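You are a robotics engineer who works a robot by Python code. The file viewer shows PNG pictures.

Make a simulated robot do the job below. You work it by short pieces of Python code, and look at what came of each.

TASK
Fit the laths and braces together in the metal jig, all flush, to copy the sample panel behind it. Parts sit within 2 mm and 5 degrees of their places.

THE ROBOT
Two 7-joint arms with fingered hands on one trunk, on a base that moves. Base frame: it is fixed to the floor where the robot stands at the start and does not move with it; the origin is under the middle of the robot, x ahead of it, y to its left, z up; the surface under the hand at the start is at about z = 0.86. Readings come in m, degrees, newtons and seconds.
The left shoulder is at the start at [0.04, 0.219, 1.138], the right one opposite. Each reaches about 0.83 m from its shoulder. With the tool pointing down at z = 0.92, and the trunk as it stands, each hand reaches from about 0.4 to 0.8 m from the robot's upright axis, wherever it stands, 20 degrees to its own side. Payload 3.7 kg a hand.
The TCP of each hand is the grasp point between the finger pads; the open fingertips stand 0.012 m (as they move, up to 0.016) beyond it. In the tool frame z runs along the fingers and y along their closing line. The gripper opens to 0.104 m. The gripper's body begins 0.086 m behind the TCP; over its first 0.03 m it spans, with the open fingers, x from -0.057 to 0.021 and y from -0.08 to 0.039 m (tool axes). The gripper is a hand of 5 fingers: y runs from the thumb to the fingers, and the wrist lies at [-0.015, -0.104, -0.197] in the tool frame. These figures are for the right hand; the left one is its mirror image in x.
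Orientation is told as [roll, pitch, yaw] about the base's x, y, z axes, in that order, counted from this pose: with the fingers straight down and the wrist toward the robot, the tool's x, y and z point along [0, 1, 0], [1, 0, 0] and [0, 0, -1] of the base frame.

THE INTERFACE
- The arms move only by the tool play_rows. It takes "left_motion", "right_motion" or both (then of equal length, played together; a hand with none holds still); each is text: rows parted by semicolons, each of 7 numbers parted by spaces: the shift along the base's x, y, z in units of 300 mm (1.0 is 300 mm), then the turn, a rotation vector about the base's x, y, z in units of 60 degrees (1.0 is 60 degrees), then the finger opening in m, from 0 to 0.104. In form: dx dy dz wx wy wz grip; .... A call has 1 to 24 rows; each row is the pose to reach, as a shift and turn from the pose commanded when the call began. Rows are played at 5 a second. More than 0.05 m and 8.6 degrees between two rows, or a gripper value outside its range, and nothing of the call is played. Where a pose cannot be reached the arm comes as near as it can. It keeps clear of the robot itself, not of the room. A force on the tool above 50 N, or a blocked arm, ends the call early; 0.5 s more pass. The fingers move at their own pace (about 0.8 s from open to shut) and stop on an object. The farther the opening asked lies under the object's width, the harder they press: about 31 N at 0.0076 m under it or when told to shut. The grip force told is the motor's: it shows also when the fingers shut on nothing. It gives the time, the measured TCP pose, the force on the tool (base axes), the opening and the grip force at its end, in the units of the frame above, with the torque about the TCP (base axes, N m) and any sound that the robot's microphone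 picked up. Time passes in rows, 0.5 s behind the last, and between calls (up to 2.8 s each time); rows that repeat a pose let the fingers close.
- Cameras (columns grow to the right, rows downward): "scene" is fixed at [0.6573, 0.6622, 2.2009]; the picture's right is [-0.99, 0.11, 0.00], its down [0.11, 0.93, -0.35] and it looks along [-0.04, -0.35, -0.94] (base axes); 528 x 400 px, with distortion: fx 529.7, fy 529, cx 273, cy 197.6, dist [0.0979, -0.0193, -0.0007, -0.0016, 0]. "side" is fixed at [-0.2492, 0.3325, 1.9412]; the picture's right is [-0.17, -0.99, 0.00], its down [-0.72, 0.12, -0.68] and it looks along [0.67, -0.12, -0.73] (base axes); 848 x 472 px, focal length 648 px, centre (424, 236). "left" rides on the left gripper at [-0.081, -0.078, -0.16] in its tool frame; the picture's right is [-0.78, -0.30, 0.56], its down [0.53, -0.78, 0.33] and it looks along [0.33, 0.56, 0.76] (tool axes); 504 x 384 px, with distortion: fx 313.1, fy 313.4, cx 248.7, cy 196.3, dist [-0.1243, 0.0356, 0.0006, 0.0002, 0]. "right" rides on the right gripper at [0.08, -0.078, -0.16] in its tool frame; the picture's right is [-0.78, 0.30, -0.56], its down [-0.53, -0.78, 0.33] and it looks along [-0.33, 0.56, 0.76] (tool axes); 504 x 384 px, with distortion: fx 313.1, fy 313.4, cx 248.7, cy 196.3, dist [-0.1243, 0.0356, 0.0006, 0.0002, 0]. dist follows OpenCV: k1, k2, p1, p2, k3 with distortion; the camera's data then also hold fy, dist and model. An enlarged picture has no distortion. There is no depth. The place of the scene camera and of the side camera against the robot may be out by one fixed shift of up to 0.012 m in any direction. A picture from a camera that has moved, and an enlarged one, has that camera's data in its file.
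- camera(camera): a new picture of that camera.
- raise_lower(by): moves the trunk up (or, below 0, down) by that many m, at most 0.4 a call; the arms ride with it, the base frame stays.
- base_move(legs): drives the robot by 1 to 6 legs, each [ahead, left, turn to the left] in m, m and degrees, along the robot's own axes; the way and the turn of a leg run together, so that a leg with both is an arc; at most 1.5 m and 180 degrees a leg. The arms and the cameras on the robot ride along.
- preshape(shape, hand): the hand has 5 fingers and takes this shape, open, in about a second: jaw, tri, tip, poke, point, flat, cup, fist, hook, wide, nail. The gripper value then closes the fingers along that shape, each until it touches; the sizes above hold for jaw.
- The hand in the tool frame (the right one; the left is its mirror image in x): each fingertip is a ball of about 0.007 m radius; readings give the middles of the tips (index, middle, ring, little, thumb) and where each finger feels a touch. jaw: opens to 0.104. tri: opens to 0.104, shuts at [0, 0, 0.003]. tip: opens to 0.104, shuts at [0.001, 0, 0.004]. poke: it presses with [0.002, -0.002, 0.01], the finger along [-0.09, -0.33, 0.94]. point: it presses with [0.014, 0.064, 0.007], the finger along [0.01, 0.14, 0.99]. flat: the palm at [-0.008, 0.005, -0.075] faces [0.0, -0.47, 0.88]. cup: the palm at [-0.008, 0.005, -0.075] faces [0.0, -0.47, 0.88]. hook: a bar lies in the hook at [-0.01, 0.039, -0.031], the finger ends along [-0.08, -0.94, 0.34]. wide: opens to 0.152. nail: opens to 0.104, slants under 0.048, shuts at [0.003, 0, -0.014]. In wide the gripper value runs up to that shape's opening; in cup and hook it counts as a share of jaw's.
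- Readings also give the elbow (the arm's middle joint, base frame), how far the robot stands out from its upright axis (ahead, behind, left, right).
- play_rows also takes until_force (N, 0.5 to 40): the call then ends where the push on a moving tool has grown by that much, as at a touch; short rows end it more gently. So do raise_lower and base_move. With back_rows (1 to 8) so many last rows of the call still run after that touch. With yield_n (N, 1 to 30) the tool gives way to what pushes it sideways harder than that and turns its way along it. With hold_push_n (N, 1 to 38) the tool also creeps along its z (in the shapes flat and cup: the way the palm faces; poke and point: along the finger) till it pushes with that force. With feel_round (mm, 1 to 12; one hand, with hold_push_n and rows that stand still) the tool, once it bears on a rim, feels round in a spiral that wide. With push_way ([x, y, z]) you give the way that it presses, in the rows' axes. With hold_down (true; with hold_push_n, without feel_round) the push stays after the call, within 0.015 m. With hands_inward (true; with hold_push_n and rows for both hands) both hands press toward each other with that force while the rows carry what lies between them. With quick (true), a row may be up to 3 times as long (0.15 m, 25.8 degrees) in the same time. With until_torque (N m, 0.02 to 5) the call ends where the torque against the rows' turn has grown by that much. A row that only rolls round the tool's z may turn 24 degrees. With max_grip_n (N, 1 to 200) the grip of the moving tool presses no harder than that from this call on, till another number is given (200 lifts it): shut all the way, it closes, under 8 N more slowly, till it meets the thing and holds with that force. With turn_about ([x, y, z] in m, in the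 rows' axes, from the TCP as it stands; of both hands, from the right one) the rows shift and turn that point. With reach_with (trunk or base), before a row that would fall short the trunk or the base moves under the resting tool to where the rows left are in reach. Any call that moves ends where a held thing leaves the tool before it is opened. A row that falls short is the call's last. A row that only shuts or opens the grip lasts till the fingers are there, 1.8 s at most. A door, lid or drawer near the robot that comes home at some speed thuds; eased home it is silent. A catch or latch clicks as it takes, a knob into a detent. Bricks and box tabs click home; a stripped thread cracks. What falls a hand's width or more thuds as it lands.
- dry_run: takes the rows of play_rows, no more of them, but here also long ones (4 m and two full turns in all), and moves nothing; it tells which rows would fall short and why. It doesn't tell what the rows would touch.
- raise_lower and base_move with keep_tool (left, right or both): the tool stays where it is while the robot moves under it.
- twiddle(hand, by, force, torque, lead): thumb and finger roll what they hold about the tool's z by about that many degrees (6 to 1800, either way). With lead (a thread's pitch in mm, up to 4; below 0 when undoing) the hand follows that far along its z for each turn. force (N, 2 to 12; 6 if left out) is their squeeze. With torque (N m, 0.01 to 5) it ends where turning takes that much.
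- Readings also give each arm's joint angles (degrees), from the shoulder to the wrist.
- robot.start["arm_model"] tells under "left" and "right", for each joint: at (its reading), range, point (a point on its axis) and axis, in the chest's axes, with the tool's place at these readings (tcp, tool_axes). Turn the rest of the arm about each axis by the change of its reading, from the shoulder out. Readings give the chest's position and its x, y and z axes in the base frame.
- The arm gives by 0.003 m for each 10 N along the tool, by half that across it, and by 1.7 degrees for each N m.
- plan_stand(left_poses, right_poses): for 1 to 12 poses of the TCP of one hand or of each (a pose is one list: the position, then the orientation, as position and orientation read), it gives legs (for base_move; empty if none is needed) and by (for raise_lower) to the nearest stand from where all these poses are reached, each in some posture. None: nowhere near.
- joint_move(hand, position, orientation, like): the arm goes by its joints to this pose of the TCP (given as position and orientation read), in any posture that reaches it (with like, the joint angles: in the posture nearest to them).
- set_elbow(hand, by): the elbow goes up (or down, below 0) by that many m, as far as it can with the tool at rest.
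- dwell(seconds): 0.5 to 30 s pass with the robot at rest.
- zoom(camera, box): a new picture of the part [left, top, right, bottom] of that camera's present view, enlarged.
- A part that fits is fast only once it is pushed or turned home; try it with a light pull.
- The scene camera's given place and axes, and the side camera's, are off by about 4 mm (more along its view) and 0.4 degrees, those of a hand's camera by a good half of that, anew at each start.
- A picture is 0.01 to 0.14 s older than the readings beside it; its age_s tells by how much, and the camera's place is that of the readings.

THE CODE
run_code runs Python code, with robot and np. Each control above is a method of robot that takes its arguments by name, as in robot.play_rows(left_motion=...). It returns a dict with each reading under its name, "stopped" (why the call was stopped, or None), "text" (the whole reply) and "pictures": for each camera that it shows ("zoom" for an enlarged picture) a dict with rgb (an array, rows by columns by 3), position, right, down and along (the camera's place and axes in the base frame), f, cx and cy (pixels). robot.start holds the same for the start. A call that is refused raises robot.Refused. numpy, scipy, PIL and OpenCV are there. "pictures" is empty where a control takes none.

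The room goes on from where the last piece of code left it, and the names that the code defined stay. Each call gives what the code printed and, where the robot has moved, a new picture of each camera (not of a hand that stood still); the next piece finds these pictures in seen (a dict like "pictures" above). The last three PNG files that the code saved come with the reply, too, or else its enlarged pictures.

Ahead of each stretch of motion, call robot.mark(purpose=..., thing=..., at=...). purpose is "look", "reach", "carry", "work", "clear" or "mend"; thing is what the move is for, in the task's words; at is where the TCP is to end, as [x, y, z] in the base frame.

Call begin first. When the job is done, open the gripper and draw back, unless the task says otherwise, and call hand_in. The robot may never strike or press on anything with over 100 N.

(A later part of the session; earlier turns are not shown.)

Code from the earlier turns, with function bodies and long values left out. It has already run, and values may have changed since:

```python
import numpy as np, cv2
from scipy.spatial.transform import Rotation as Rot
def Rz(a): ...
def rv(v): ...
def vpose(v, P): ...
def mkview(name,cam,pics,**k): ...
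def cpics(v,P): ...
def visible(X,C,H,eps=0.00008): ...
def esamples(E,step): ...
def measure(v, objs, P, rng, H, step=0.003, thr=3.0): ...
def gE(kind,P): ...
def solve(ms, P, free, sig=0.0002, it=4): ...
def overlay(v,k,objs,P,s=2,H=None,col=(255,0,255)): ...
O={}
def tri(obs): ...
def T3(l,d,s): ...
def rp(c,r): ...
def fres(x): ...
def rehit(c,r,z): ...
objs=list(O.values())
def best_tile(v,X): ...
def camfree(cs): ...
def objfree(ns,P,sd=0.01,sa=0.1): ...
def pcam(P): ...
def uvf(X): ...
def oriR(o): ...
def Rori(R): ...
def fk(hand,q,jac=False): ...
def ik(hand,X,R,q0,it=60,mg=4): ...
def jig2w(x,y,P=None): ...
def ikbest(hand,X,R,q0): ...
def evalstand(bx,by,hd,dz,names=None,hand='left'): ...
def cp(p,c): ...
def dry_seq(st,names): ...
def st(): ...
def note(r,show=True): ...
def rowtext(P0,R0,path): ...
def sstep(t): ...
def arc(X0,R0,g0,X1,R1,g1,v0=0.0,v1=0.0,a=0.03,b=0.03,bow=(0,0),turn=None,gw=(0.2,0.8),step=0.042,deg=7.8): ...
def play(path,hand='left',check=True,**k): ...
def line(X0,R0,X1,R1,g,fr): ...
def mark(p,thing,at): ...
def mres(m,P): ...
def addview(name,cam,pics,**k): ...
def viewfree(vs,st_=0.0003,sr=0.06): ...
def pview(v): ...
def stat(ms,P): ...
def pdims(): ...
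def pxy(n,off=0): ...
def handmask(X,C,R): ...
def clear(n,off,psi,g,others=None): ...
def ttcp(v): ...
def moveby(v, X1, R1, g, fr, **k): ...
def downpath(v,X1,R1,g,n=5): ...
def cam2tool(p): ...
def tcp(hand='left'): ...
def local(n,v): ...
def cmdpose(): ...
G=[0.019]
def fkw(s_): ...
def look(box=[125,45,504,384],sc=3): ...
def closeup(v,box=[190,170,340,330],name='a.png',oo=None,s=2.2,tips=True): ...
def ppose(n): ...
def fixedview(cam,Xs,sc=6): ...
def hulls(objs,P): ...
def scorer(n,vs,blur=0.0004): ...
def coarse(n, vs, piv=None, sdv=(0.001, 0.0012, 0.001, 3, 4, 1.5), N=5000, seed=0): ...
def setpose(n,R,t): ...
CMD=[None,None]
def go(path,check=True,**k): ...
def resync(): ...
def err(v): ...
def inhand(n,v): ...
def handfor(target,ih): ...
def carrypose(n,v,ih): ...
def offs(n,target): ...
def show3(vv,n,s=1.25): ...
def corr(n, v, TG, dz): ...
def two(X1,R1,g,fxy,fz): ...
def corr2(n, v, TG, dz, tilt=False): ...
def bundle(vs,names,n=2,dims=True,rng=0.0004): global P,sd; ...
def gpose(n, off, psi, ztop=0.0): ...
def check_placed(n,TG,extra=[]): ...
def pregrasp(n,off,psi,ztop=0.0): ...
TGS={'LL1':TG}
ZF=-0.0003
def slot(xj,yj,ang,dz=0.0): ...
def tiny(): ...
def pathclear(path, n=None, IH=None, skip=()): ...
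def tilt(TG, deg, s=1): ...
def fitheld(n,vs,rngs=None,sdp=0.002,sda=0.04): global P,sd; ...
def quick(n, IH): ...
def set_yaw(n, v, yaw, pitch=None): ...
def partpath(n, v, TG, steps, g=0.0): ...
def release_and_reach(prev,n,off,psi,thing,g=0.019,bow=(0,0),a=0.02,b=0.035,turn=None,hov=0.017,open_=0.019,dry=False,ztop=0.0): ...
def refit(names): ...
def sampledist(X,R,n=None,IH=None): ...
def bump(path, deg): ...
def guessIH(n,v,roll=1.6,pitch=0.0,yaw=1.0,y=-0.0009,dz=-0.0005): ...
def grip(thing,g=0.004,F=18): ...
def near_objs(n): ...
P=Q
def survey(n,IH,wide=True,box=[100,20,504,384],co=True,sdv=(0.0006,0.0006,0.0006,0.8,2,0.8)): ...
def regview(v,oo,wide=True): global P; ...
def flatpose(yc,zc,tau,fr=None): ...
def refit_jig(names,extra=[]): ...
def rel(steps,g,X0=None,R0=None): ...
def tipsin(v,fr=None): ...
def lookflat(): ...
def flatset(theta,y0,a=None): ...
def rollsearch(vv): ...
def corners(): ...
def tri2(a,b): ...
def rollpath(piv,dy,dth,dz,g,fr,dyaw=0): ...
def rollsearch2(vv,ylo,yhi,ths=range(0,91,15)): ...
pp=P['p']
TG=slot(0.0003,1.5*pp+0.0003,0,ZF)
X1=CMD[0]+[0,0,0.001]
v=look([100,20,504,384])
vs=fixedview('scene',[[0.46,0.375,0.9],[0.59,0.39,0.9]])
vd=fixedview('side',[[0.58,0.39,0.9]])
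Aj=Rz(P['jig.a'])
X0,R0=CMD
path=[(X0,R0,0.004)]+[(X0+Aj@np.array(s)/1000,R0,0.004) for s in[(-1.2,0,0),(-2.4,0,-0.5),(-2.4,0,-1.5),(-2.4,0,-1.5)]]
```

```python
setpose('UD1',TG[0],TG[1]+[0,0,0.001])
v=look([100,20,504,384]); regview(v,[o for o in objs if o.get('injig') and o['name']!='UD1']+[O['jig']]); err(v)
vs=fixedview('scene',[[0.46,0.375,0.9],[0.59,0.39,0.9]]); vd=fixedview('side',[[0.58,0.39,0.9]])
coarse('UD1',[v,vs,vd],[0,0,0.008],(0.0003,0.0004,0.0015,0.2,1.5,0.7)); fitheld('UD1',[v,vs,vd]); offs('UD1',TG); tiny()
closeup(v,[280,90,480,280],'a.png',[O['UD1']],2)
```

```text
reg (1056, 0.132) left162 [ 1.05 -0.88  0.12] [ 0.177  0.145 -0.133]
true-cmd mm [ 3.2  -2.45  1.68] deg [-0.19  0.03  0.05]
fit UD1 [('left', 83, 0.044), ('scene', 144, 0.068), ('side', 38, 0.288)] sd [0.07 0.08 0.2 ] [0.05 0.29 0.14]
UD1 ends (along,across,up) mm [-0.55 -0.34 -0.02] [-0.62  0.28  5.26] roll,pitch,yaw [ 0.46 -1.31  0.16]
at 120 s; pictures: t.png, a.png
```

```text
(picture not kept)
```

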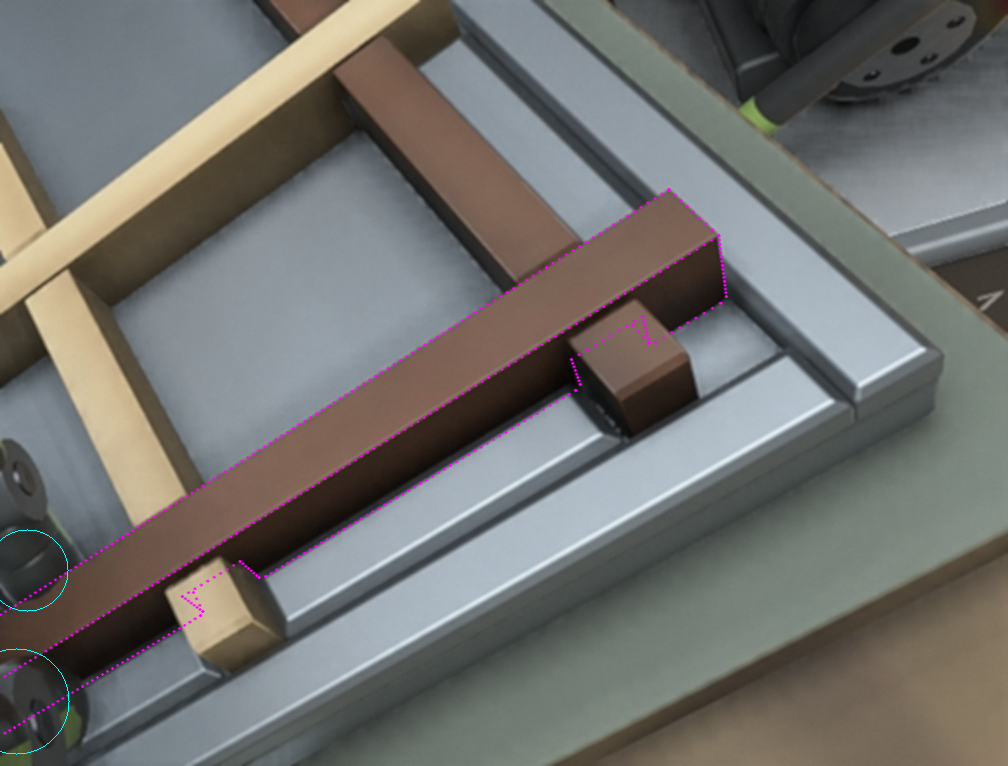

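```python
X0,R0=CMD; R1=Aj@rv([0,np.radians(1.0),0])@Aj.T@R0
path=[(X0+Aj@np.array(s)/1000,R1,0.004) for s in[(0.2,-0.7,-1.3),(0.4,-1.0,-2.4),(0.4,-1.0,-2.4)]]
path+=[(path[-1][0]+[0,0,0.001],R1,0.017),(path[-1][0]+[0,0,0.003],R1,0.017)]
mark('mend','dark upper lath',path[2][0])
r=go(path,check=False)
```

```text
t 121.9 stop None pos [0.5181, 0.3822, 0.9028] [-1.7, -2.9, -85.3] F [0.1, -0.5, 2.0] w 0.0159 grip 0.2 q [65.1, 90.9, -74.6, 53.1, 132.9, -98.4, -109.6] chest [0.1004, -0.1538, 1.1321]
   | left_touch: [-, -, -, -, [-0.0037, -0.0161, 0.0109]]
at 122 s; pictures: scene, left, side
```

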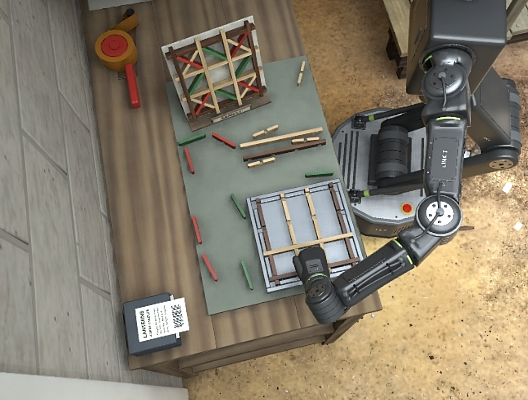

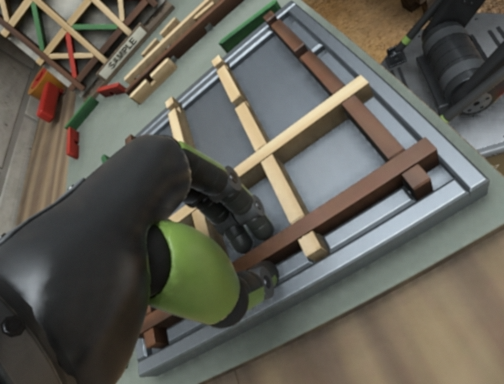

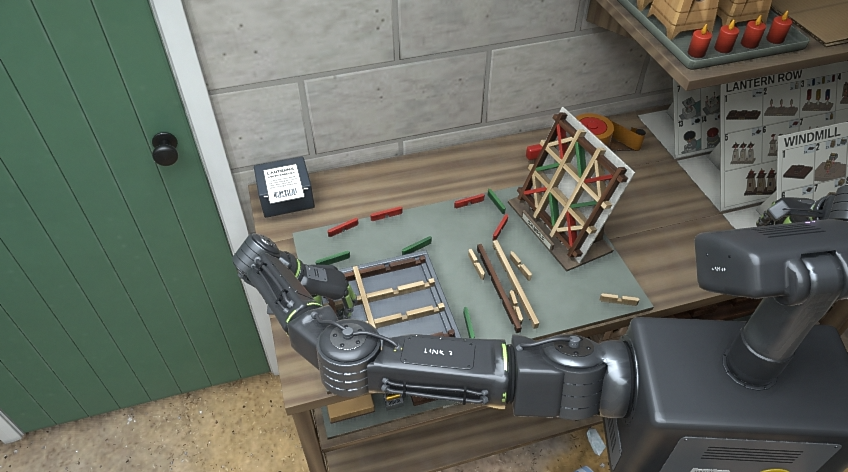

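```python
setpose('UD1',TG[0],TG[1]+[0,0,0.001])
v=look([100,20,504,384]); regview(v,[o for o in objs if o.get('injig') and o['name']!='UD1']+[O['jig']]); err(v)
vs=fixedview('scene',[[0.46,0.375,0.9],[0.59,0.39,0.9]]); vd=fixedview('side',[[0.58,0.39,0.9]])
coarse('UD1',[v,vs,vd],[0,0,0.008],(0.0003,0.0004,0.0015,0.2,1.5,0.7)); fitheld('UD1',[v,vs,vd]); offs('UD1',TG); tiny()
closeup(v,[280,90,480,280],'a.png',[O['UD1']],2)
```

```text
reg (1055, 0.135) left165 [0.4  0.15 0.74] [ 0.031  0.151 -0.072]
true-cmd mm [ 2.34 -1.68  0.65] deg [-0.15 -0.38  0.04]
fit UD1 [('left', 63, 0.057), ('scene', 71, 0.037), ('side', 12, 0.25)] sd [0.1  0.33 0.27] [0.07 1.04 0.23]
UD1 ends (along,across,up) mm [-1.36 -1.43 -2.22] [-1.36 -1.52 -2.39] roll,pitch,yaw [-0.46  0.04 -0.02]
at 122 s; pictures: t.png, a.png
```

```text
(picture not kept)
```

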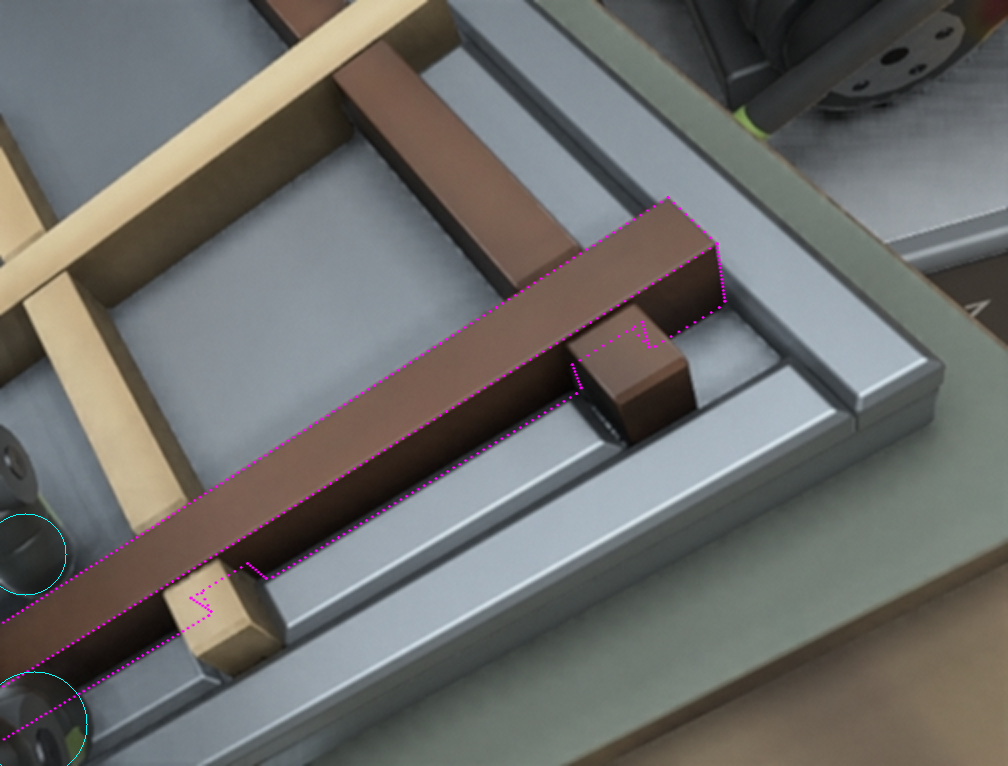

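```python
setpose('UD1',TG[0],TG[1]+[0,0,0.0003])
Pk=dict(P)
r_=refit_jig(['LD1','LL2','LL1','LD2','UL1','UD1'])
tiny(); print(r_ if not isinstance(r_,(tuple,list,dict)) else type(r_))
print([round(1000*(P[k]-Pk[k]),2) for k in('jig.x','jig.y','jig.a')])
```

```text
fit LD1 [('scene', 402, 0.101), ('side', 188, 0.117)] sd [0.1  0.05 0.1 ] [0.02 0.34 0.06]
LD1 ends (along,across,up) mm [-0.53 -0.19  0.19] [-0.53  0.53 -0.11] roll,pitch,yaw [-0.05  0.08  0.18]
fit LL2 [('scene', 337, 0.046), ('side', 357, 0.033)] sd [0.08 0.04 0.06] [0.02 0.27 0.05]
LL2 ends (along,across,up) mm [-0.55 -0.3  -0.05] [-0.55  0.27  0.06] roll,pitch,yaw [-0.1  -0.03  0.14]
fit LL1 [('scene', 302, 0.067), ('side', 404, 0.032)] sd [0.09 0.04 0.05] [0.03 0.29 0.05]
LL1 ends (along,across,up) mm [-0.56 -0.41 -0.32] [-0.56  0.14 -0.43] roll,pitch,yaw [-0.04  0.03  0.14]
fit LD2 [('scene', 395, 0.066), ('side', 358, 0.044)] sd [0.09 0.03 0.05] [0.02 0.29 0.05]
LD2 ends (along,across,up) mm [-0.58 -0.12  0.07] [-0.58  0.12 -0.13] roll,pitch,yaw [-0.11  0.05  0.06]
fit UL1 [('scene', 188, 0.045), ('side', 130, 0.048)] sd [0.1  0.06 0.27] [0.05 0.17 0.17]
UL1 ends (along,across,up) mm [ 0.25 -0.1   0.38] [ 0.25 -0.2   0.16] roll,pitch,yaw [ 0.13  0.05 -0.03]
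fit UD1 [('scene', 144, 0.057), ('side', 40, 0.325)] sd [0.18 0.11 0.44] [0.06 0.26 0.27]
UD1 ends (along,across,up) mm [ 0.1  -0.58  0.95] [ 0.09 -0.74  0.13] roll,pitch,yaw [ 0.32  0.2  -0.04]
<class 'tuple'>
[np.float64(0.0), np.float64(0.0), np.float64(0.0)]
at 122 s; pictures: t.png
```

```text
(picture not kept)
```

```python
for n_ in ['LD1','LL2','LL1','LD2','UL1','UD1']:
    P[n_+'.z']=-0.0002; P[n_+'.rx']=0; P[n_+'.ry']=0
def gpose2(n,off,psi,tau=0,zt=0.0003,pitch=0):
    X,R=gpose(n,off,psi,0.0)[:2]; X=X+[0,0,zt]; c=np.array([0,-0.0012,0.0035])
    R2=R@rv([np.radians(tau),0,0])@rv([0,np.radians(pitch),0]); return X+R@c-R2@c,R2
def reach(n,off,psi,thing,g,bias,tau=0,hov=0.017,v0=0.018,a=0.022,b=0.035,bow=(0,0),turn=None,dry=False,zt=0.0003,pitch=0,deg=0):
    Xg,Rg=gpose2(n,off,psi,tau,zt,pitch); X1=Xg+[0,0,hov]-np.array(bias)/1000; R1=Rz(np.radians(-0.3))@Rg
    path=arc(CMD[0],CMD[1],G[0],X1,R1,g,v0=v0,v1=0.002,a=a,b=b,bow=bow,turn=turn)
    if deg: path=bump(path,deg)
    print(len(path),'rows'); pathclear(path)
    if dry:
        for X,R,g_ in path: print(np.round(X,4),np.round(Rori(R),1),round(g_,4))
        print(robot.dry_run(left_motion=rowtext(*CMD,path[:24]))['text'][:400]); return path
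    mark('reach',thing,Xg); go(path); return Xg,Rg
Xg,Rg=reach('UL2',-0.005,-83,'light upper lath',0.017,(1.2,-1.5,1.0),tau=-3)
```

```text
13 rows
clear jig:1 UD1:5 UD1:13 UL1:19 jig:31 jig:32 jig:32 jig:30 :99 UD2:26 UD2:18 UL2:13 :99
t 125.5 stop None pos [0.5544, 0.0044, 0.9083] [0.3, -3.4, -82.5] F [-0.5, -1.2, 0.4] w 0.0183 grip 0.0 q [67.4, 76.6, -70.6, 112.6, 109.7, -57.0, -42.2] chest [0.1012, -0.1554, 1.1335]
at 126 s; pictures: scene, left, side
```

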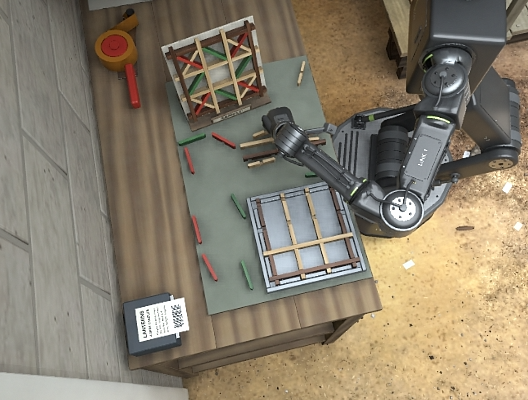

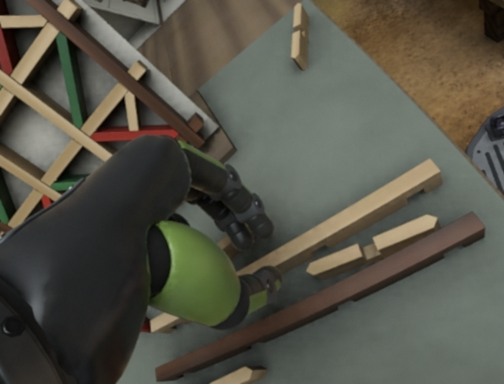

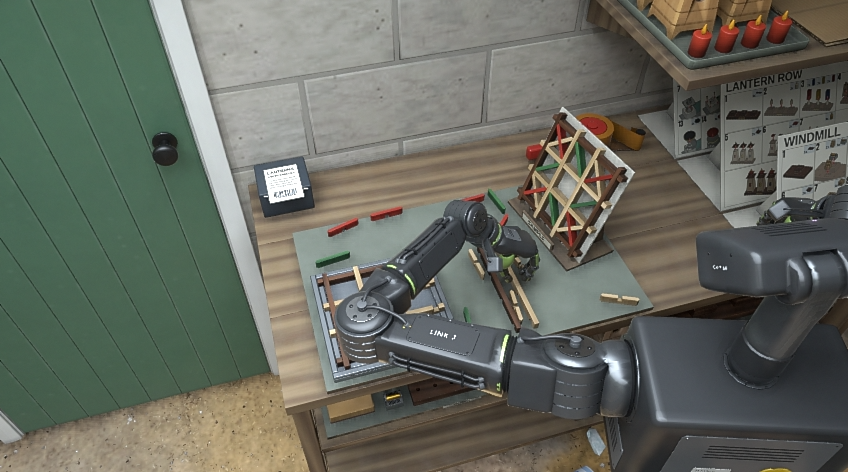

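```python
v=look([100,20,504,384]); regview(v,[o for o in objs if not o.get('injig')]); err(v)
r_=refit_jig(['UD1','UL1']); tiny()
Xg,Rg=gpose2('UL2',-0.005,-83,-3); X,R=ttcp(v); print((X-Xg)*1000,np.degrees(Rot.from_matrix(R@Rg.T).as_rotvec()))
closeup(v,[120,90,400,330],'a.png',[O[k] for k in('UL2','UD2','W1','W2','W3')],2)
```

```text
reg (555, 0.043) left170 [ 1.76 -0.96 -0.47] [0.07  0.029 0.039]
true-cmd mm [ 2.69 -0.64  1.01] deg [-0.42 -0.24  0.2 ]
fit UD1 [('scene', 163, 0.061), ('side', 201, 0.217)] sd [0.1  0.06 0.18] [0.02 0.21 0.09]
UD1 ends (along,across,up) mm [-0.51 -0.65  0.11] [-0.51 -0.51  1.59] roll,pitch,yaw [ 0.45 -0.37  0.04]
fit UL1 [('scene', 197, 0.031), ('side', 96, 0.084)] sd [0.09 0.07 0.27] [0.04 0.18 0.17]
UL1 ends (along,across,up) mm [ 0.23 -0.02  0.56] [ 0.23 -0.22  0.16] roll,pitch,yaw [ 0.05  0.1  -0.05]
[ 1.4896  0.8579 17.006 ] [-0.4188 -0.2404 -0.0994]
at 126 s; pictures: t.png, a.png
```

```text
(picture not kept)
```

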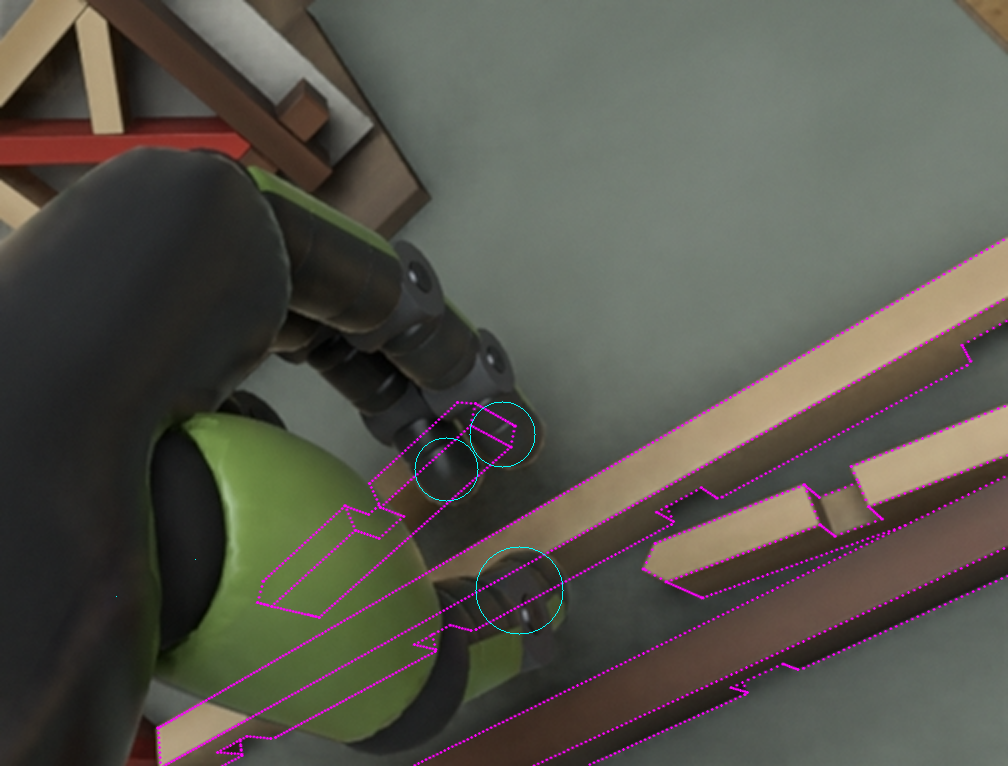

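```python
def descend(v,Xg,Rg,g,uf=2.5,extra=(0,0,0)):
    X,R=ttcp(v); dR=Rg@R.T; X1=CMD[0]+(Xg-X)+np.array(extra)/1000; R1=dR@CMD[1]
    path=two(X1,R1,g,[0.8,1,1,1],[0.25,0.6,0.9,1])
    r=go(path,check=False,**({'until_force':uf} if uf else {}))
    if r['stopped']: resync()
    return r
descend(v,Xg,Rg,0.017);
```

```text
t 126.8 stop None pos [0.5521, 0.0031, 0.8908] [0.3, -2.9, -82.5] F [0.8, -0.3, -0.1] w 0.0183 grip 0.1 q [65.5, 76.1, -71.6, 112.6, 108.0, -55.0, -42.4] chest [0.1012, -0.1554, 1.1335]
at 127 s; pictures: scene, left, side
```

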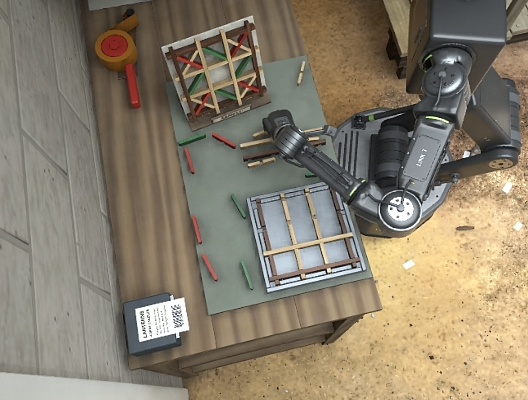

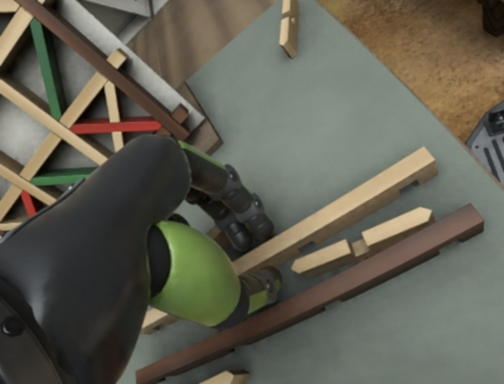

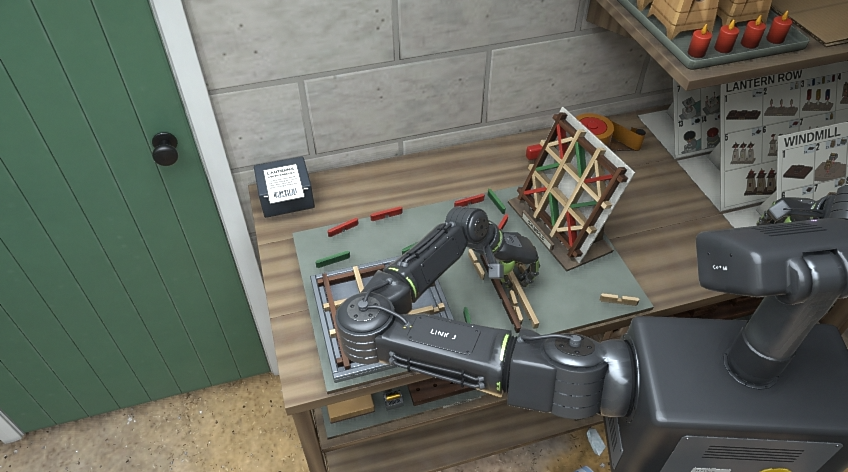

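```python
def chk(Xg,Rg,injig=False):
    v=look([100,20,504,384]); regview(v,[o for o in objs if not o.get('injig')] if not injig else objs); err(v); tiny()
    X,R=ttcp(v); print('hand - wanted, tool axes mm',np.round(Rg.T@(X-Xg)*1000,2),'deg',np.round(np.degrees(Rot.from_matrix(Rg.T@R).as_rotvec()),2)); return v
v=chk(Xg,Rg)
```

```text
reg (480, 0.045) left173 [ 0.75 -1.46 -0.05] [-0.032  0.009 -0.057]
true-cmd mm [ 2.6  -1.33  0.79] deg [-0.35 -0.46  0.11]
hand - wanted, tool axes mm [-0.18  0.65  0.25] deg [0.04 0.22 0.1 ]
at 127 s; pictures: t.png
```

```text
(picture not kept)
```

```python
grip('light upper lath',0.004,26)
```

```text
t 128.1 stop None pos [0.552, 0.0033, 0.8908] [0.3, -2.9, -82.5] F [0.3, 0.3, 1.0] w 0.0088 grip 22.5 q [65.5, 76.2, -71.6, 112.6, 108.0, -55.0, -42.4] chest [0.1013, -0.1554, 1.1335]
   | left_mean force: [0.06, -0.11, 0.09]
   | left_touch: [[-0.0091, 0.0057, 0.0031], [0.0096, 0.0043, 0.0027], -, -, [0.0001, -0.0044, 0.0024]]
   | right_mean force: [0.19, 0.24, -0.06]
at 128 s; pictures: scene, left, side
```

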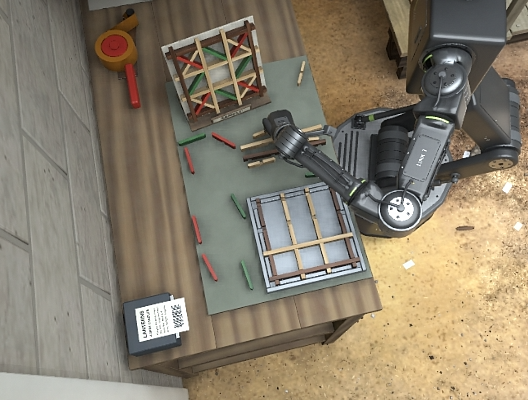

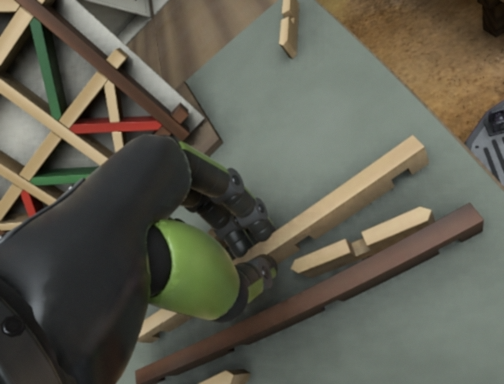

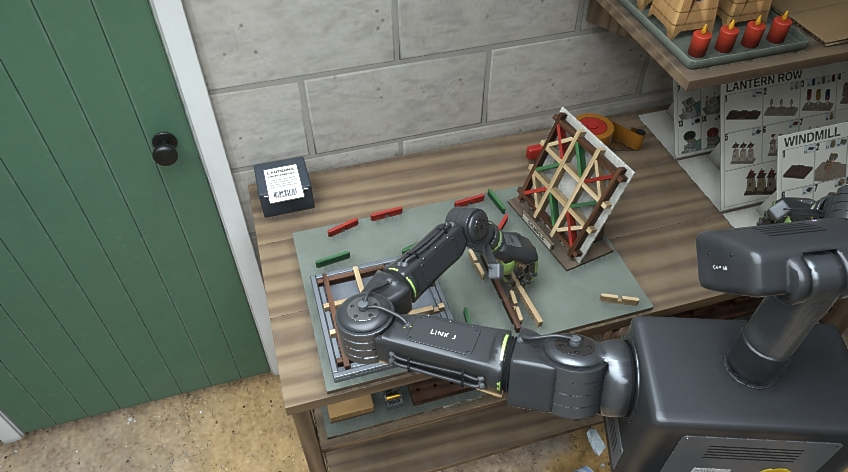

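```python
IH=guessIH('UL2',v,roll=1.0)
v,vs,vd=survey('UL2',IH,sdv=(0.0006,0.0008,0.0008,2,4,0.8)); IH=inhand('UL2',v); print(np.round(IH[0],3),IH[1]*1000); tiny()
closeup(v,[120,110,480,384],'a.png',[O[k] for k in('UL2','UD2','W1','W2','W3')],2)
```

```text
Traceback (most recent call last):
  File "code152", line 2, in <module>
    v,vs,vd=survey('UL2',IH,sdv=(0.0006,0.0008,0.0008,2,4,0.8)); IH=inhand('UL2',v); print(np.round(IH[0],3),IH[1]*1000); tiny()
            ~~~~~~^^^^^^^^^^^^^^^^^^^^^^^^^^^^^^^^^^^^^^^^^^^^^
  File "code91", line 4, in survey
    regview(v,near_objs(n),wide); err(v); carrypose(n,v,IH); p0=ppose(n)
    ~~~~~~~^^^^^^^^^^^^^^^^^^^^^
  File "code93", line 13, in regview
    r_=np.abs(np.concatenate([mres(m,P) for m in ms])); sc=(r_<0.00012).sum()
              ~~~~~~~~~~~~~~^^^^^^^^^^^^^^^^^^^^^^^^^
ValueError: need at least one array to concatenate
at 128 s; pictures: 1197_zoom.png, 1198_zoom.png, 1199_zoom.png
```

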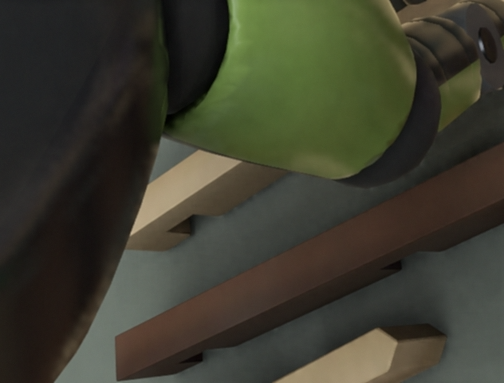

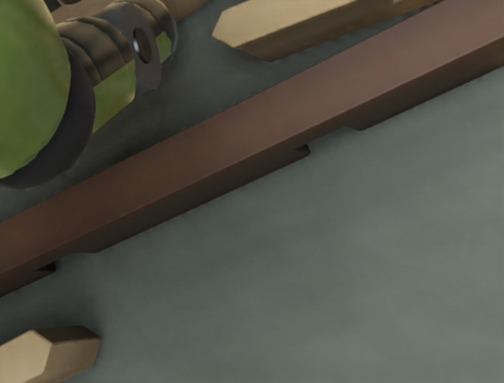

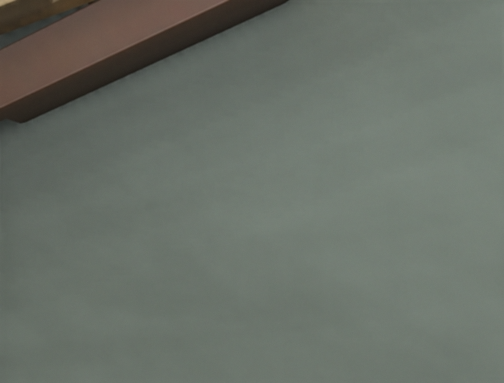

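```python
def near_objs(n):
    X=CMD[0]; inj=np.linalg.norm(X[:2]-jig2w(0,0))<0.15
    return [o for o in objs if o['name']!=n and ((o.get('injig') or o['name']=='jig') if inj else True)]
print([o['name'] for o in objs])
v,vs,vd=survey('UL2',IH,sdv=(0.0006,0.0008,0.0008,2,4,0.8)); IH=inhand('UL2',v); print(np.round(IH[0],3),IH[1]*1000); tiny()
closeup(v,[120,110,480,384],'a.png',[O[k] for k in('UL2','UD2','W1','W2','W3')],2)
```

```text
['R1', 'R2', 'R3', 'R4', 'G1', 'G2', 'G3', 'G4', 'W1', 'W2', 'W3', 'W4', 'LL1', 'LL2', 'LD1', 'LD2', 'UL1', 'UD1', 'UD2', 'UL2', 'jig']
reg (358, 0.052) left175 [ 0.8  -1.53 -0.04] [-0.034  0.001 -0.061]
true-cmd mm [ 2.53 -1.15  0.76] deg [-0.33 -0.46  0.1 ]
fit UL2 [('left', 197, 0.046), ('scene', 247, 0.131), ('side', 225, 0.066)] sd [0.05 0.06 0.12] [0.03 0.21 0.07]
pred [559.27   1.38 -11.62   6.51  -1.94  -0.28] fit [559.23   2.56 -11.17  10.3    2.19   0.2 ] in hand (array([ 5.47, -0.65, -0.9 ]), array([-2.82,  0.28,  5.12]))
[[ 0.999 -0.048  0.009]
 [-0.049 -0.995  0.089]
 [ 0.005 -0.09  -0.996]] [ 5.3053 -2.2059 16.456 ]
at 128 s; pictures: t.png, a.png
```

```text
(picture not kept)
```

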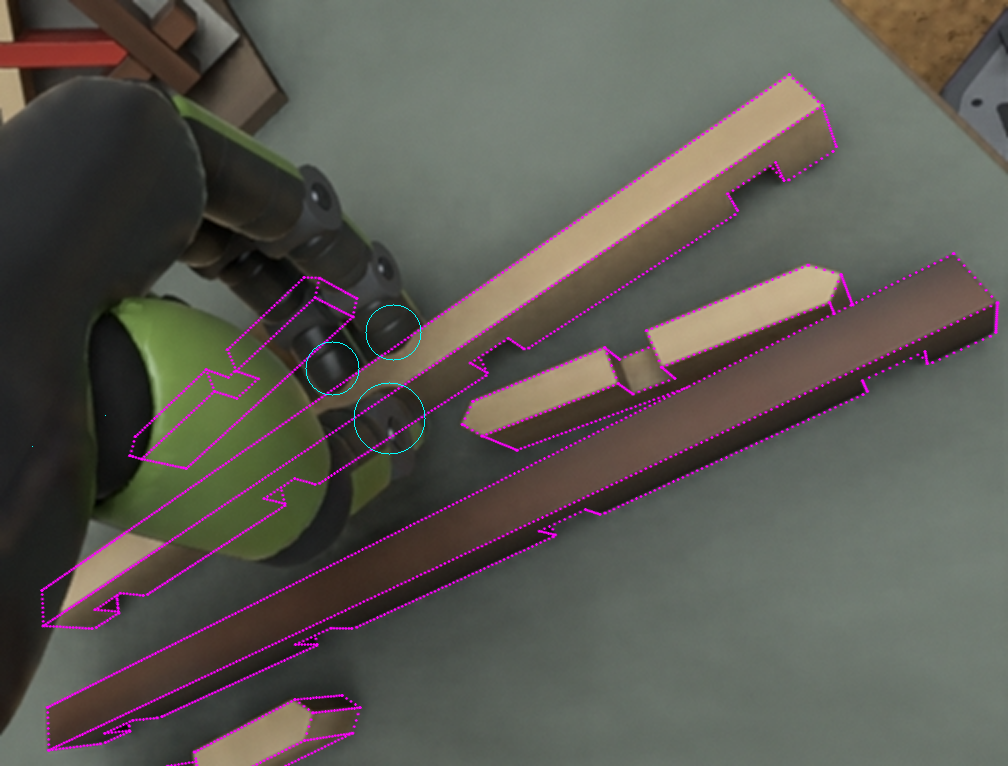

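```python
YAWG=-2.0
TG=slot(0.0001,-0.5*pp-0.0002,0,ZF); TGS['UL2']=TG
def carry(n,IH,TG,z,bias,thing,g,v0=0.026,a=0.035,b=0.018,bow=(0,0),turn=None,dry=False,dyaw=-0.25,deg=0):
    Xh,Rh=handfor((TG[0],TG[1]+[0,0,z]),IH); X1=Xh-np.array(bias)/1000; R1=Rz(np.radians(dyaw))@Rh
    path=arc(CMD[0],CMD[1],g,X1,R1,g,v0=v0,v1=0.002,a=a,b=b,bow=bow,turn=turn)
    if deg: path=bump(path,deg)
    print(len(path),'rows'); pathclear(path,n,IH)
    if dry:
        for X,R,g_ in path: print(np.round(X,4),np.round(Rori(R),1))
        print(robot.dry_run(left_motion=rowtext(*CMD,path[:24]))['text'][:400]); return path
    mark('carry',thing,handfor(TG,IH)[0]); go(path); O[n]['injig']=True
carry('UL2',IH,TG,0.0225,(0.8,-2.0,0.3),'light upper lath',0.004,dyaw=0.3)
```

```text
10 rows
clear :99 :99 W2:19 W1:27 G4:34 LD2:20 LD2:18 LD2:15 LD2:11 LD1:4
t 131.3 stop None pos [0.5293, 0.2494, 0.9249] [0.9, -5.3, -85.9] F [-0.5, 1.3, -0.6] w 0.0074 grip 16.4 q [64.6, 97.7, -71.9, 86.4, 136.4, -80.1, -90.7] chest [0.1003, -0.1551, 1.13]
   | left_touch: [[-0.0083, 0.0052, 0.0028], [0.0089, 0.0049, 0.0028], -, -, [0.0011, -0.0045, 0.002]]
at 131 s; pictures: scene, left, side
```

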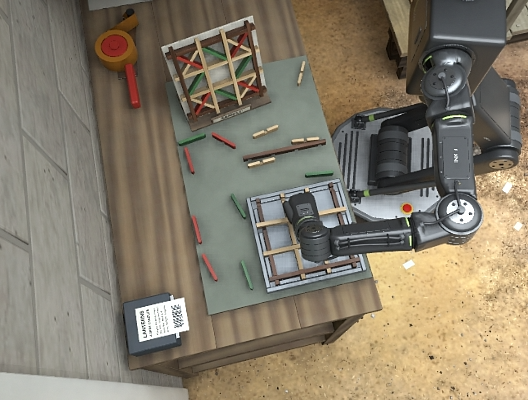

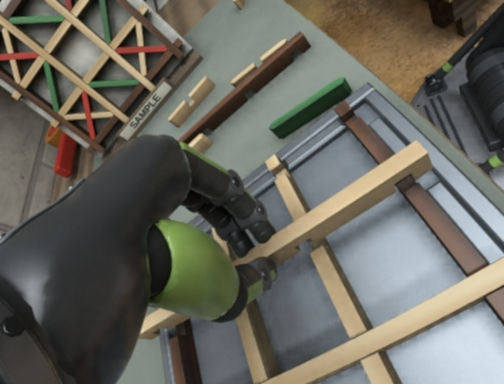

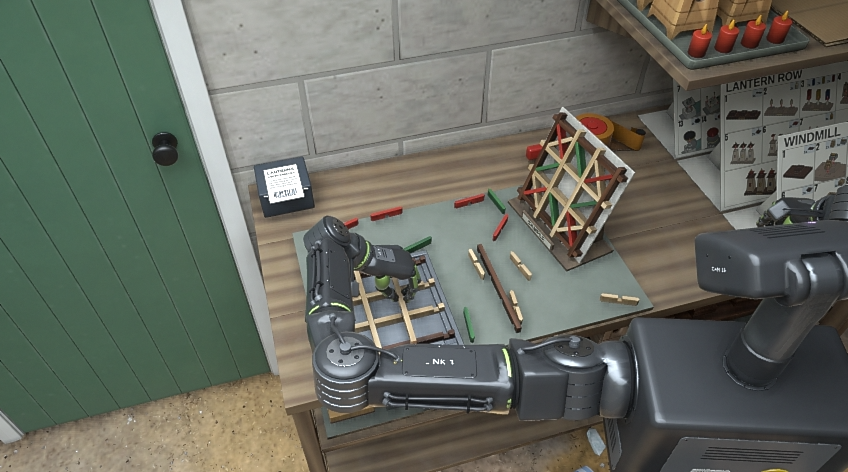

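```python
v,vs,vd=survey('UL2',IH,sdv=(0.0006,0.0008,0.0008,1.5,2,1.5)); IH=inhand('UL2',v); offs('UL2',TG); tiny()
```

```text
reg (650, 0.062) left178 [ 1.47 -1.31  1.35] [-0.004  0.04  -0.103]
true-cmd mm [ 2.37 -3.59  1.65] deg [-0.34 -0.25 -0.05]
fit UL2 [('left', 196, 0.087), ('scene', 199, 0.065), ('side', 216, 0.057)] sd [0.06 0.04 0.1 ] [0.03 0.16 0.07]
pred [537.29 247.97  23.27   6.85  -0.37  -0.21] fit [537.73 248.33  22.86   4.85  -1.19   0.36] in hand (array([ 6.1 , -1.27, -0.54]), array([-0.88,  1.04,  4.28]))
UL2 ends (along,across,up) mm [ 1.96  2.01 24.19] [ 1.85 -5.08 22.73] roll,pitch,yaw [-1.19  0.38 -1.75]
at 131 s; pictures: t.png
```

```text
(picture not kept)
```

```python
path,IH=partpath('UL2',v,TG,[(-0.4,0,21.5,0),(-0.4,0,19,0),(-0.3,0,15,0),(-0.2,0,11.5,0),(-0.2,0,11.5,0)],0.004)
r=go(path,until_force=3)
if r['stopped']: resync()
```

```text
t 132.8 stop None pos [0.5282, 0.2506, 0.9129] [1.4, -4.2, -83.9] F [0.9, -0.5, 0.6] w 0.0079 grip 16.3 q [63.6, 99.0, -73.5, 88.3, 136.3, -76.0, -90.7] chest [0.1002, -0.1551, 1.13]
   | left_touch: [[-0.0084, 0.0049, 0.0026], [0.0091, 0.0043, 0.0024], -, -, [0.0017, -0.0051, 0.0027]]
at 133 s; pictures: scene, left, side
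```

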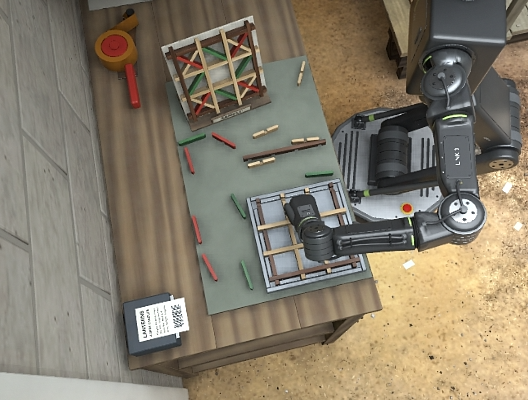

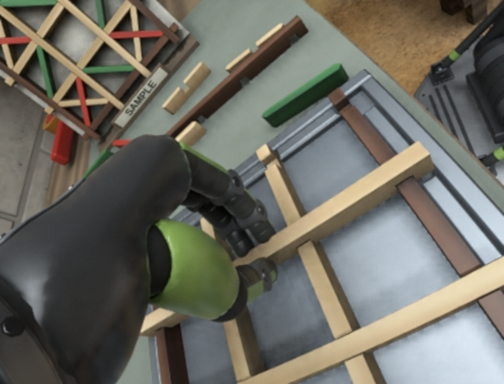

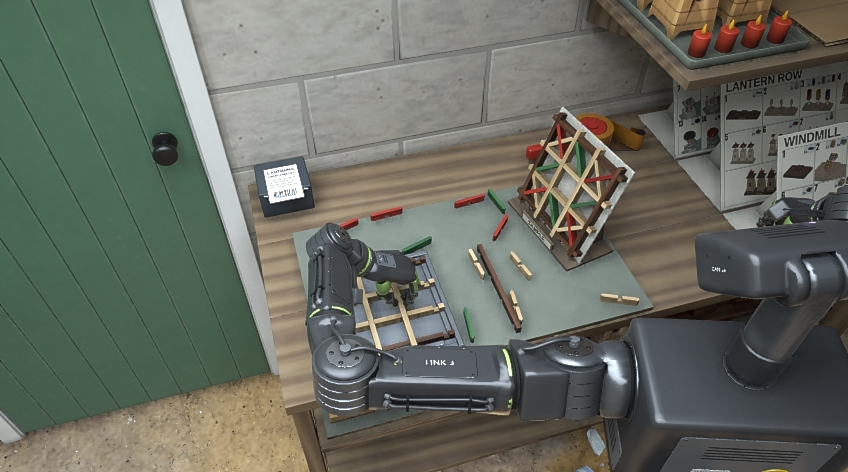

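```python
v,vs,vd=survey('UL2',IH,sdv=(0.0006,0.0008,0.0008,1.5,2,1.5)); IH=inhand('UL2',v); offs('UL2',TG); tiny()
```

```text
reg (615, 0.065) left181 [-0.1  -2.4  -0.16] [-0.031  0.086  0.021]
true-cmd mm [ 2.71 -2.87  1.47] deg [-0.46 -0.57  0.2 ]
fit UL2 [('left', 175, 0.039), ('scene', 203, 0.092), ('side', 166, 0.054)] sd [0.06 0.05 0.12] [0.03 0.17 0.09]
pred [535.89 250.32  10.74   6.86  -0.17  -0.29] fit [535.57 250.09  10.15   6.24  -0.75   0.27] in hand (array([ 5.92, -1.3 ,  0.06]), array([-0.3 ,  1.65,  3.69]))
UL2 ends (along,across,up) mm [-0.03  1.2  11.3 ] [-0.03 -0.27 10.19] roll,pitch,yaw [-0.75  0.28 -0.36]
at 133 s; pictures: t.png
```

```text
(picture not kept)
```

```python
path,IH=partpath('UL2',v,TG,[(-0.1,0,9.5,0),(-0.1,0,6,0),(-0.1,0,2.5,0),(-0.1,0,-1.2,0),(-0.1,0,-1.2,0)],0.004)
mark('work','light upper lath',path[-1][0])
r=go(path,until_force=7)
if r['stopped']: resync()
```

```text
t 134.1 stop None pos [0.5269, 0.2507, 0.9033] [1.5, -3.3, -83.4] F [2.4, -0.8, 1.0] w 0.0082 grip 16.5 q [62.8, 99.1, -74.5, 89.2, 135.8, -73.7, -91.0] chest [0.1003, -0.1555, 1.13]
   | left_touch: [[-0.0078, 0.0046, 0.0027], [0.008, 0.0053, 0.0032], -, -, [0.001, -0.0041, 0.002]]
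at 134 s; pictures: scene, left, side
```

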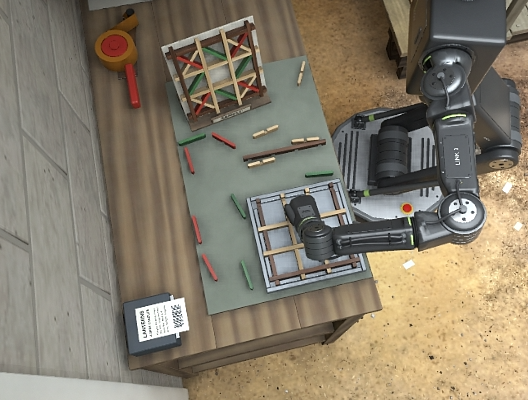

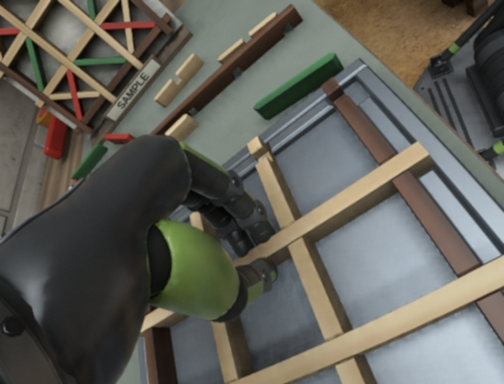

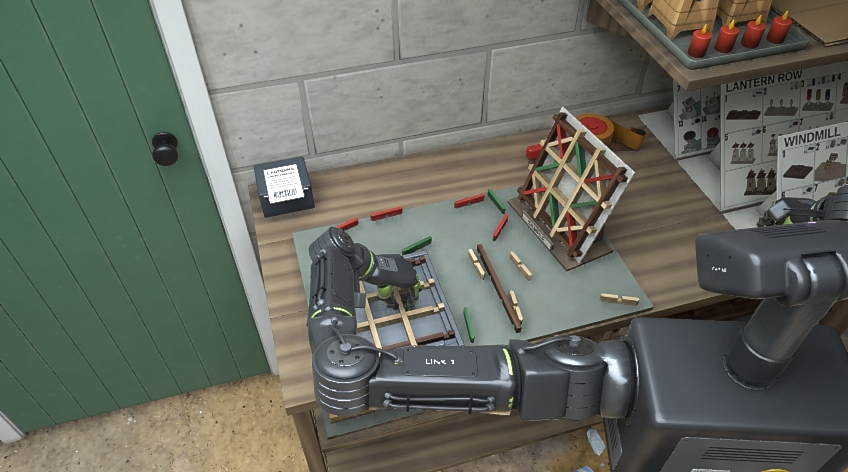

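```python
v,vs,vd=survey('UL2',IH,sdv=(0.0006,0.0008,0.0012,1.0,2,1.0)); IH=inhand('UL2',v); offs('UL2',TG); tiny()
closeup(v,[280,110,480,300],'a.png',[O['UL2']],2)
```

```text
reg (636, 0.083) left184 [ 1.33 -2.03  0.3 ] [0.03  0.141 0.061]
true-cmd mm [ 2.06 -2.68  2.72] deg [-0.28 -0.36  0.37]
fit UL2 [('left', 71, 0.034), ('scene', 86, 0.104), ('side', 77, 0.076)] sd [0.07 0.14 0.17] [0.04 0.52 0.11]
pred [534.83 249.89  -0.56   6.78   0.2    0.2 ] fit [535.13 249.86  -0.1    6.75  -0.23   0.02] in hand (array([ 6.17, -1.35, -0.4 ]), array([-0.26,  1.48,  3.27]))
UL2 ends (along,across,up) mm [-0.5  -0.02  0.55] [-0.5   0.59  0.45] roll,pitch,yaw [-0.23  0.02  0.15]
at 134 s; pictures: t.png, a.png
```

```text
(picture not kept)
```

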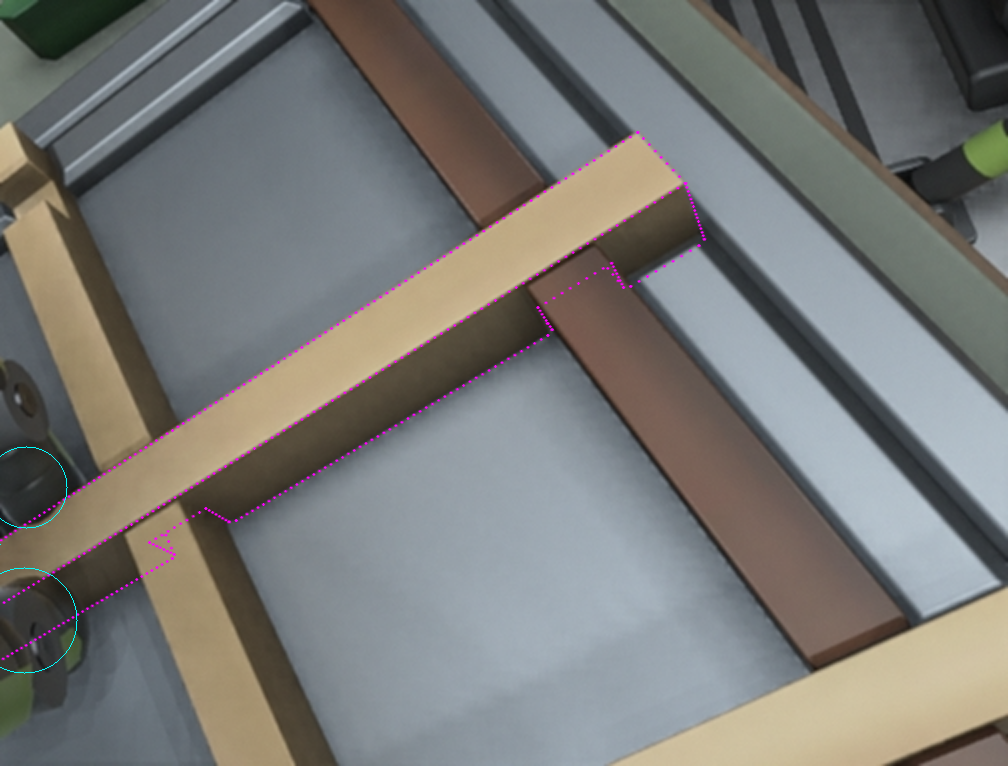

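```python
def letgo(thing,g,lift=0.0):
    X1=CMD[0]+[0,0,lift]; mark('clear',thing,X1+[0,0,0.02]); return go([(X1,CMD[1],g)],check=False)
P['UL2.z']=-0.0002;P['UL2.rx']=0;P['UL2.ry']=0
letgo('light upper lath',0.019)
YAWG=-4.5
Xg,Rg=reach('UD2',0.001,-83,'dark upper lath',0.019,(2.3,-1.5,1.0),tau=-1,v0=0.018,a=0.018,b=0.03)
```

```text
t 135.4 stop None pos [0.5274, 0.2517, 0.9013] [1.5, -3.3, -83.4] F [0.3, 0.5, 1.0] w 0.0181 grip 0.0 q [62.7, 99.2, -74.6, 89.3, 135.8, -73.6, -91.1] chest [0.1002, -0.155, 1.13]
   | left_mean force: [0.55, -0.4, 0.78]
   | right_mean force: [0.03, -0.11, 0.15]
9 rows
clear jig:-2 UL2:2 UL2:10 jig:26 jig:27 :99 UD2:21 UD2:15 :99
t 138.3 stop None pos [0.5519, 0.0416, 0.9096] [0.3, -1.4, -88.0] F [-0.4, 0.2, 0.8] w 0.019 grip 0.0 q [66.6, 79.1, -68.9, 109.0, 114.7, -63.7, -53.0] chest [0.0998, -0.1559, 1.1322]
at 138 s; pictures: scene, left, side
```

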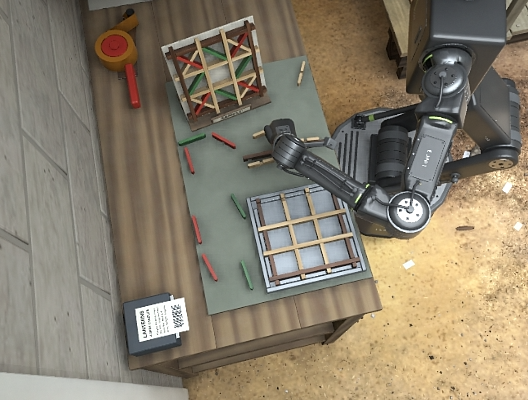

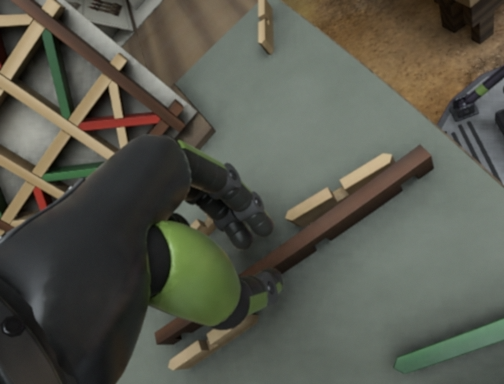

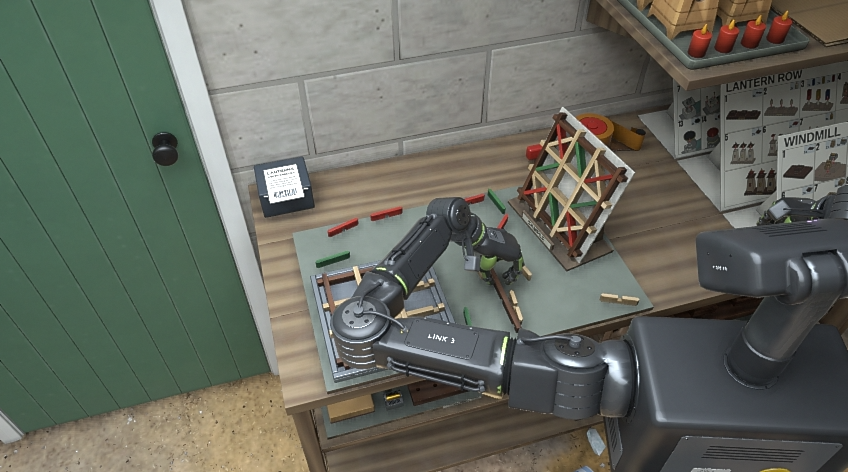

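```python
v=chk(Xg,Rg)
r_=refit_jig(['UD1','UL1','UL2']); tiny()
closeup(v,[120,90,500,384],'a.png',[O[k] for k in('UD2','W1','W2','W3','G4')],2)
```

```text
reg (437, 0.069) left187 [ 0.38 -1.38  0.15] [-0.058 -0.044  0.016]
true-cmd mm [-0.51 -1.23  1.74] deg [-0.43 -0.3   0.36]
hand - wanted, tool axes mm [ -2.8   -0.06 -17.75] deg [-0.44  0.29 -0.05]
fit UD1 [('scene', 218, 0.039), ('side', 170, 0.22)] sd [0.09 0.04 0.17] [0.02 0.17 0.08]
UD1 ends (along,across,up) mm [-0.6  -0.6   0.37] [-0.61 -0.18  1.9 ] roll,pitch,yaw [ 0.59 -0.38  0.11]
fit UL1 [('scene', 193, 0.034), ('side', 85, 0.167)] sd [0.09 0.08 0.31] [0.05 0.19 0.19]
UL1 ends (along,across,up) mm [ 0.03 -0.05  0.53] [ 0.03 -0.17  0.14] roll,pitch,yaw [ 0.07  0.1  -0.03]
fit UL2 [('scene', 145, 0.051), ('side', 48, 0.345)] sd [0.11 0.14 0.43] [0.08 0.26 0.27]
UL2 ends (along,across,up) mm [-0.56  0.25  0.85] [-0.56  0.44  0.04] roll,pitch,yaw [0.16 0.2  0.05]
at 138 s; pictures: t.png, a.png
```

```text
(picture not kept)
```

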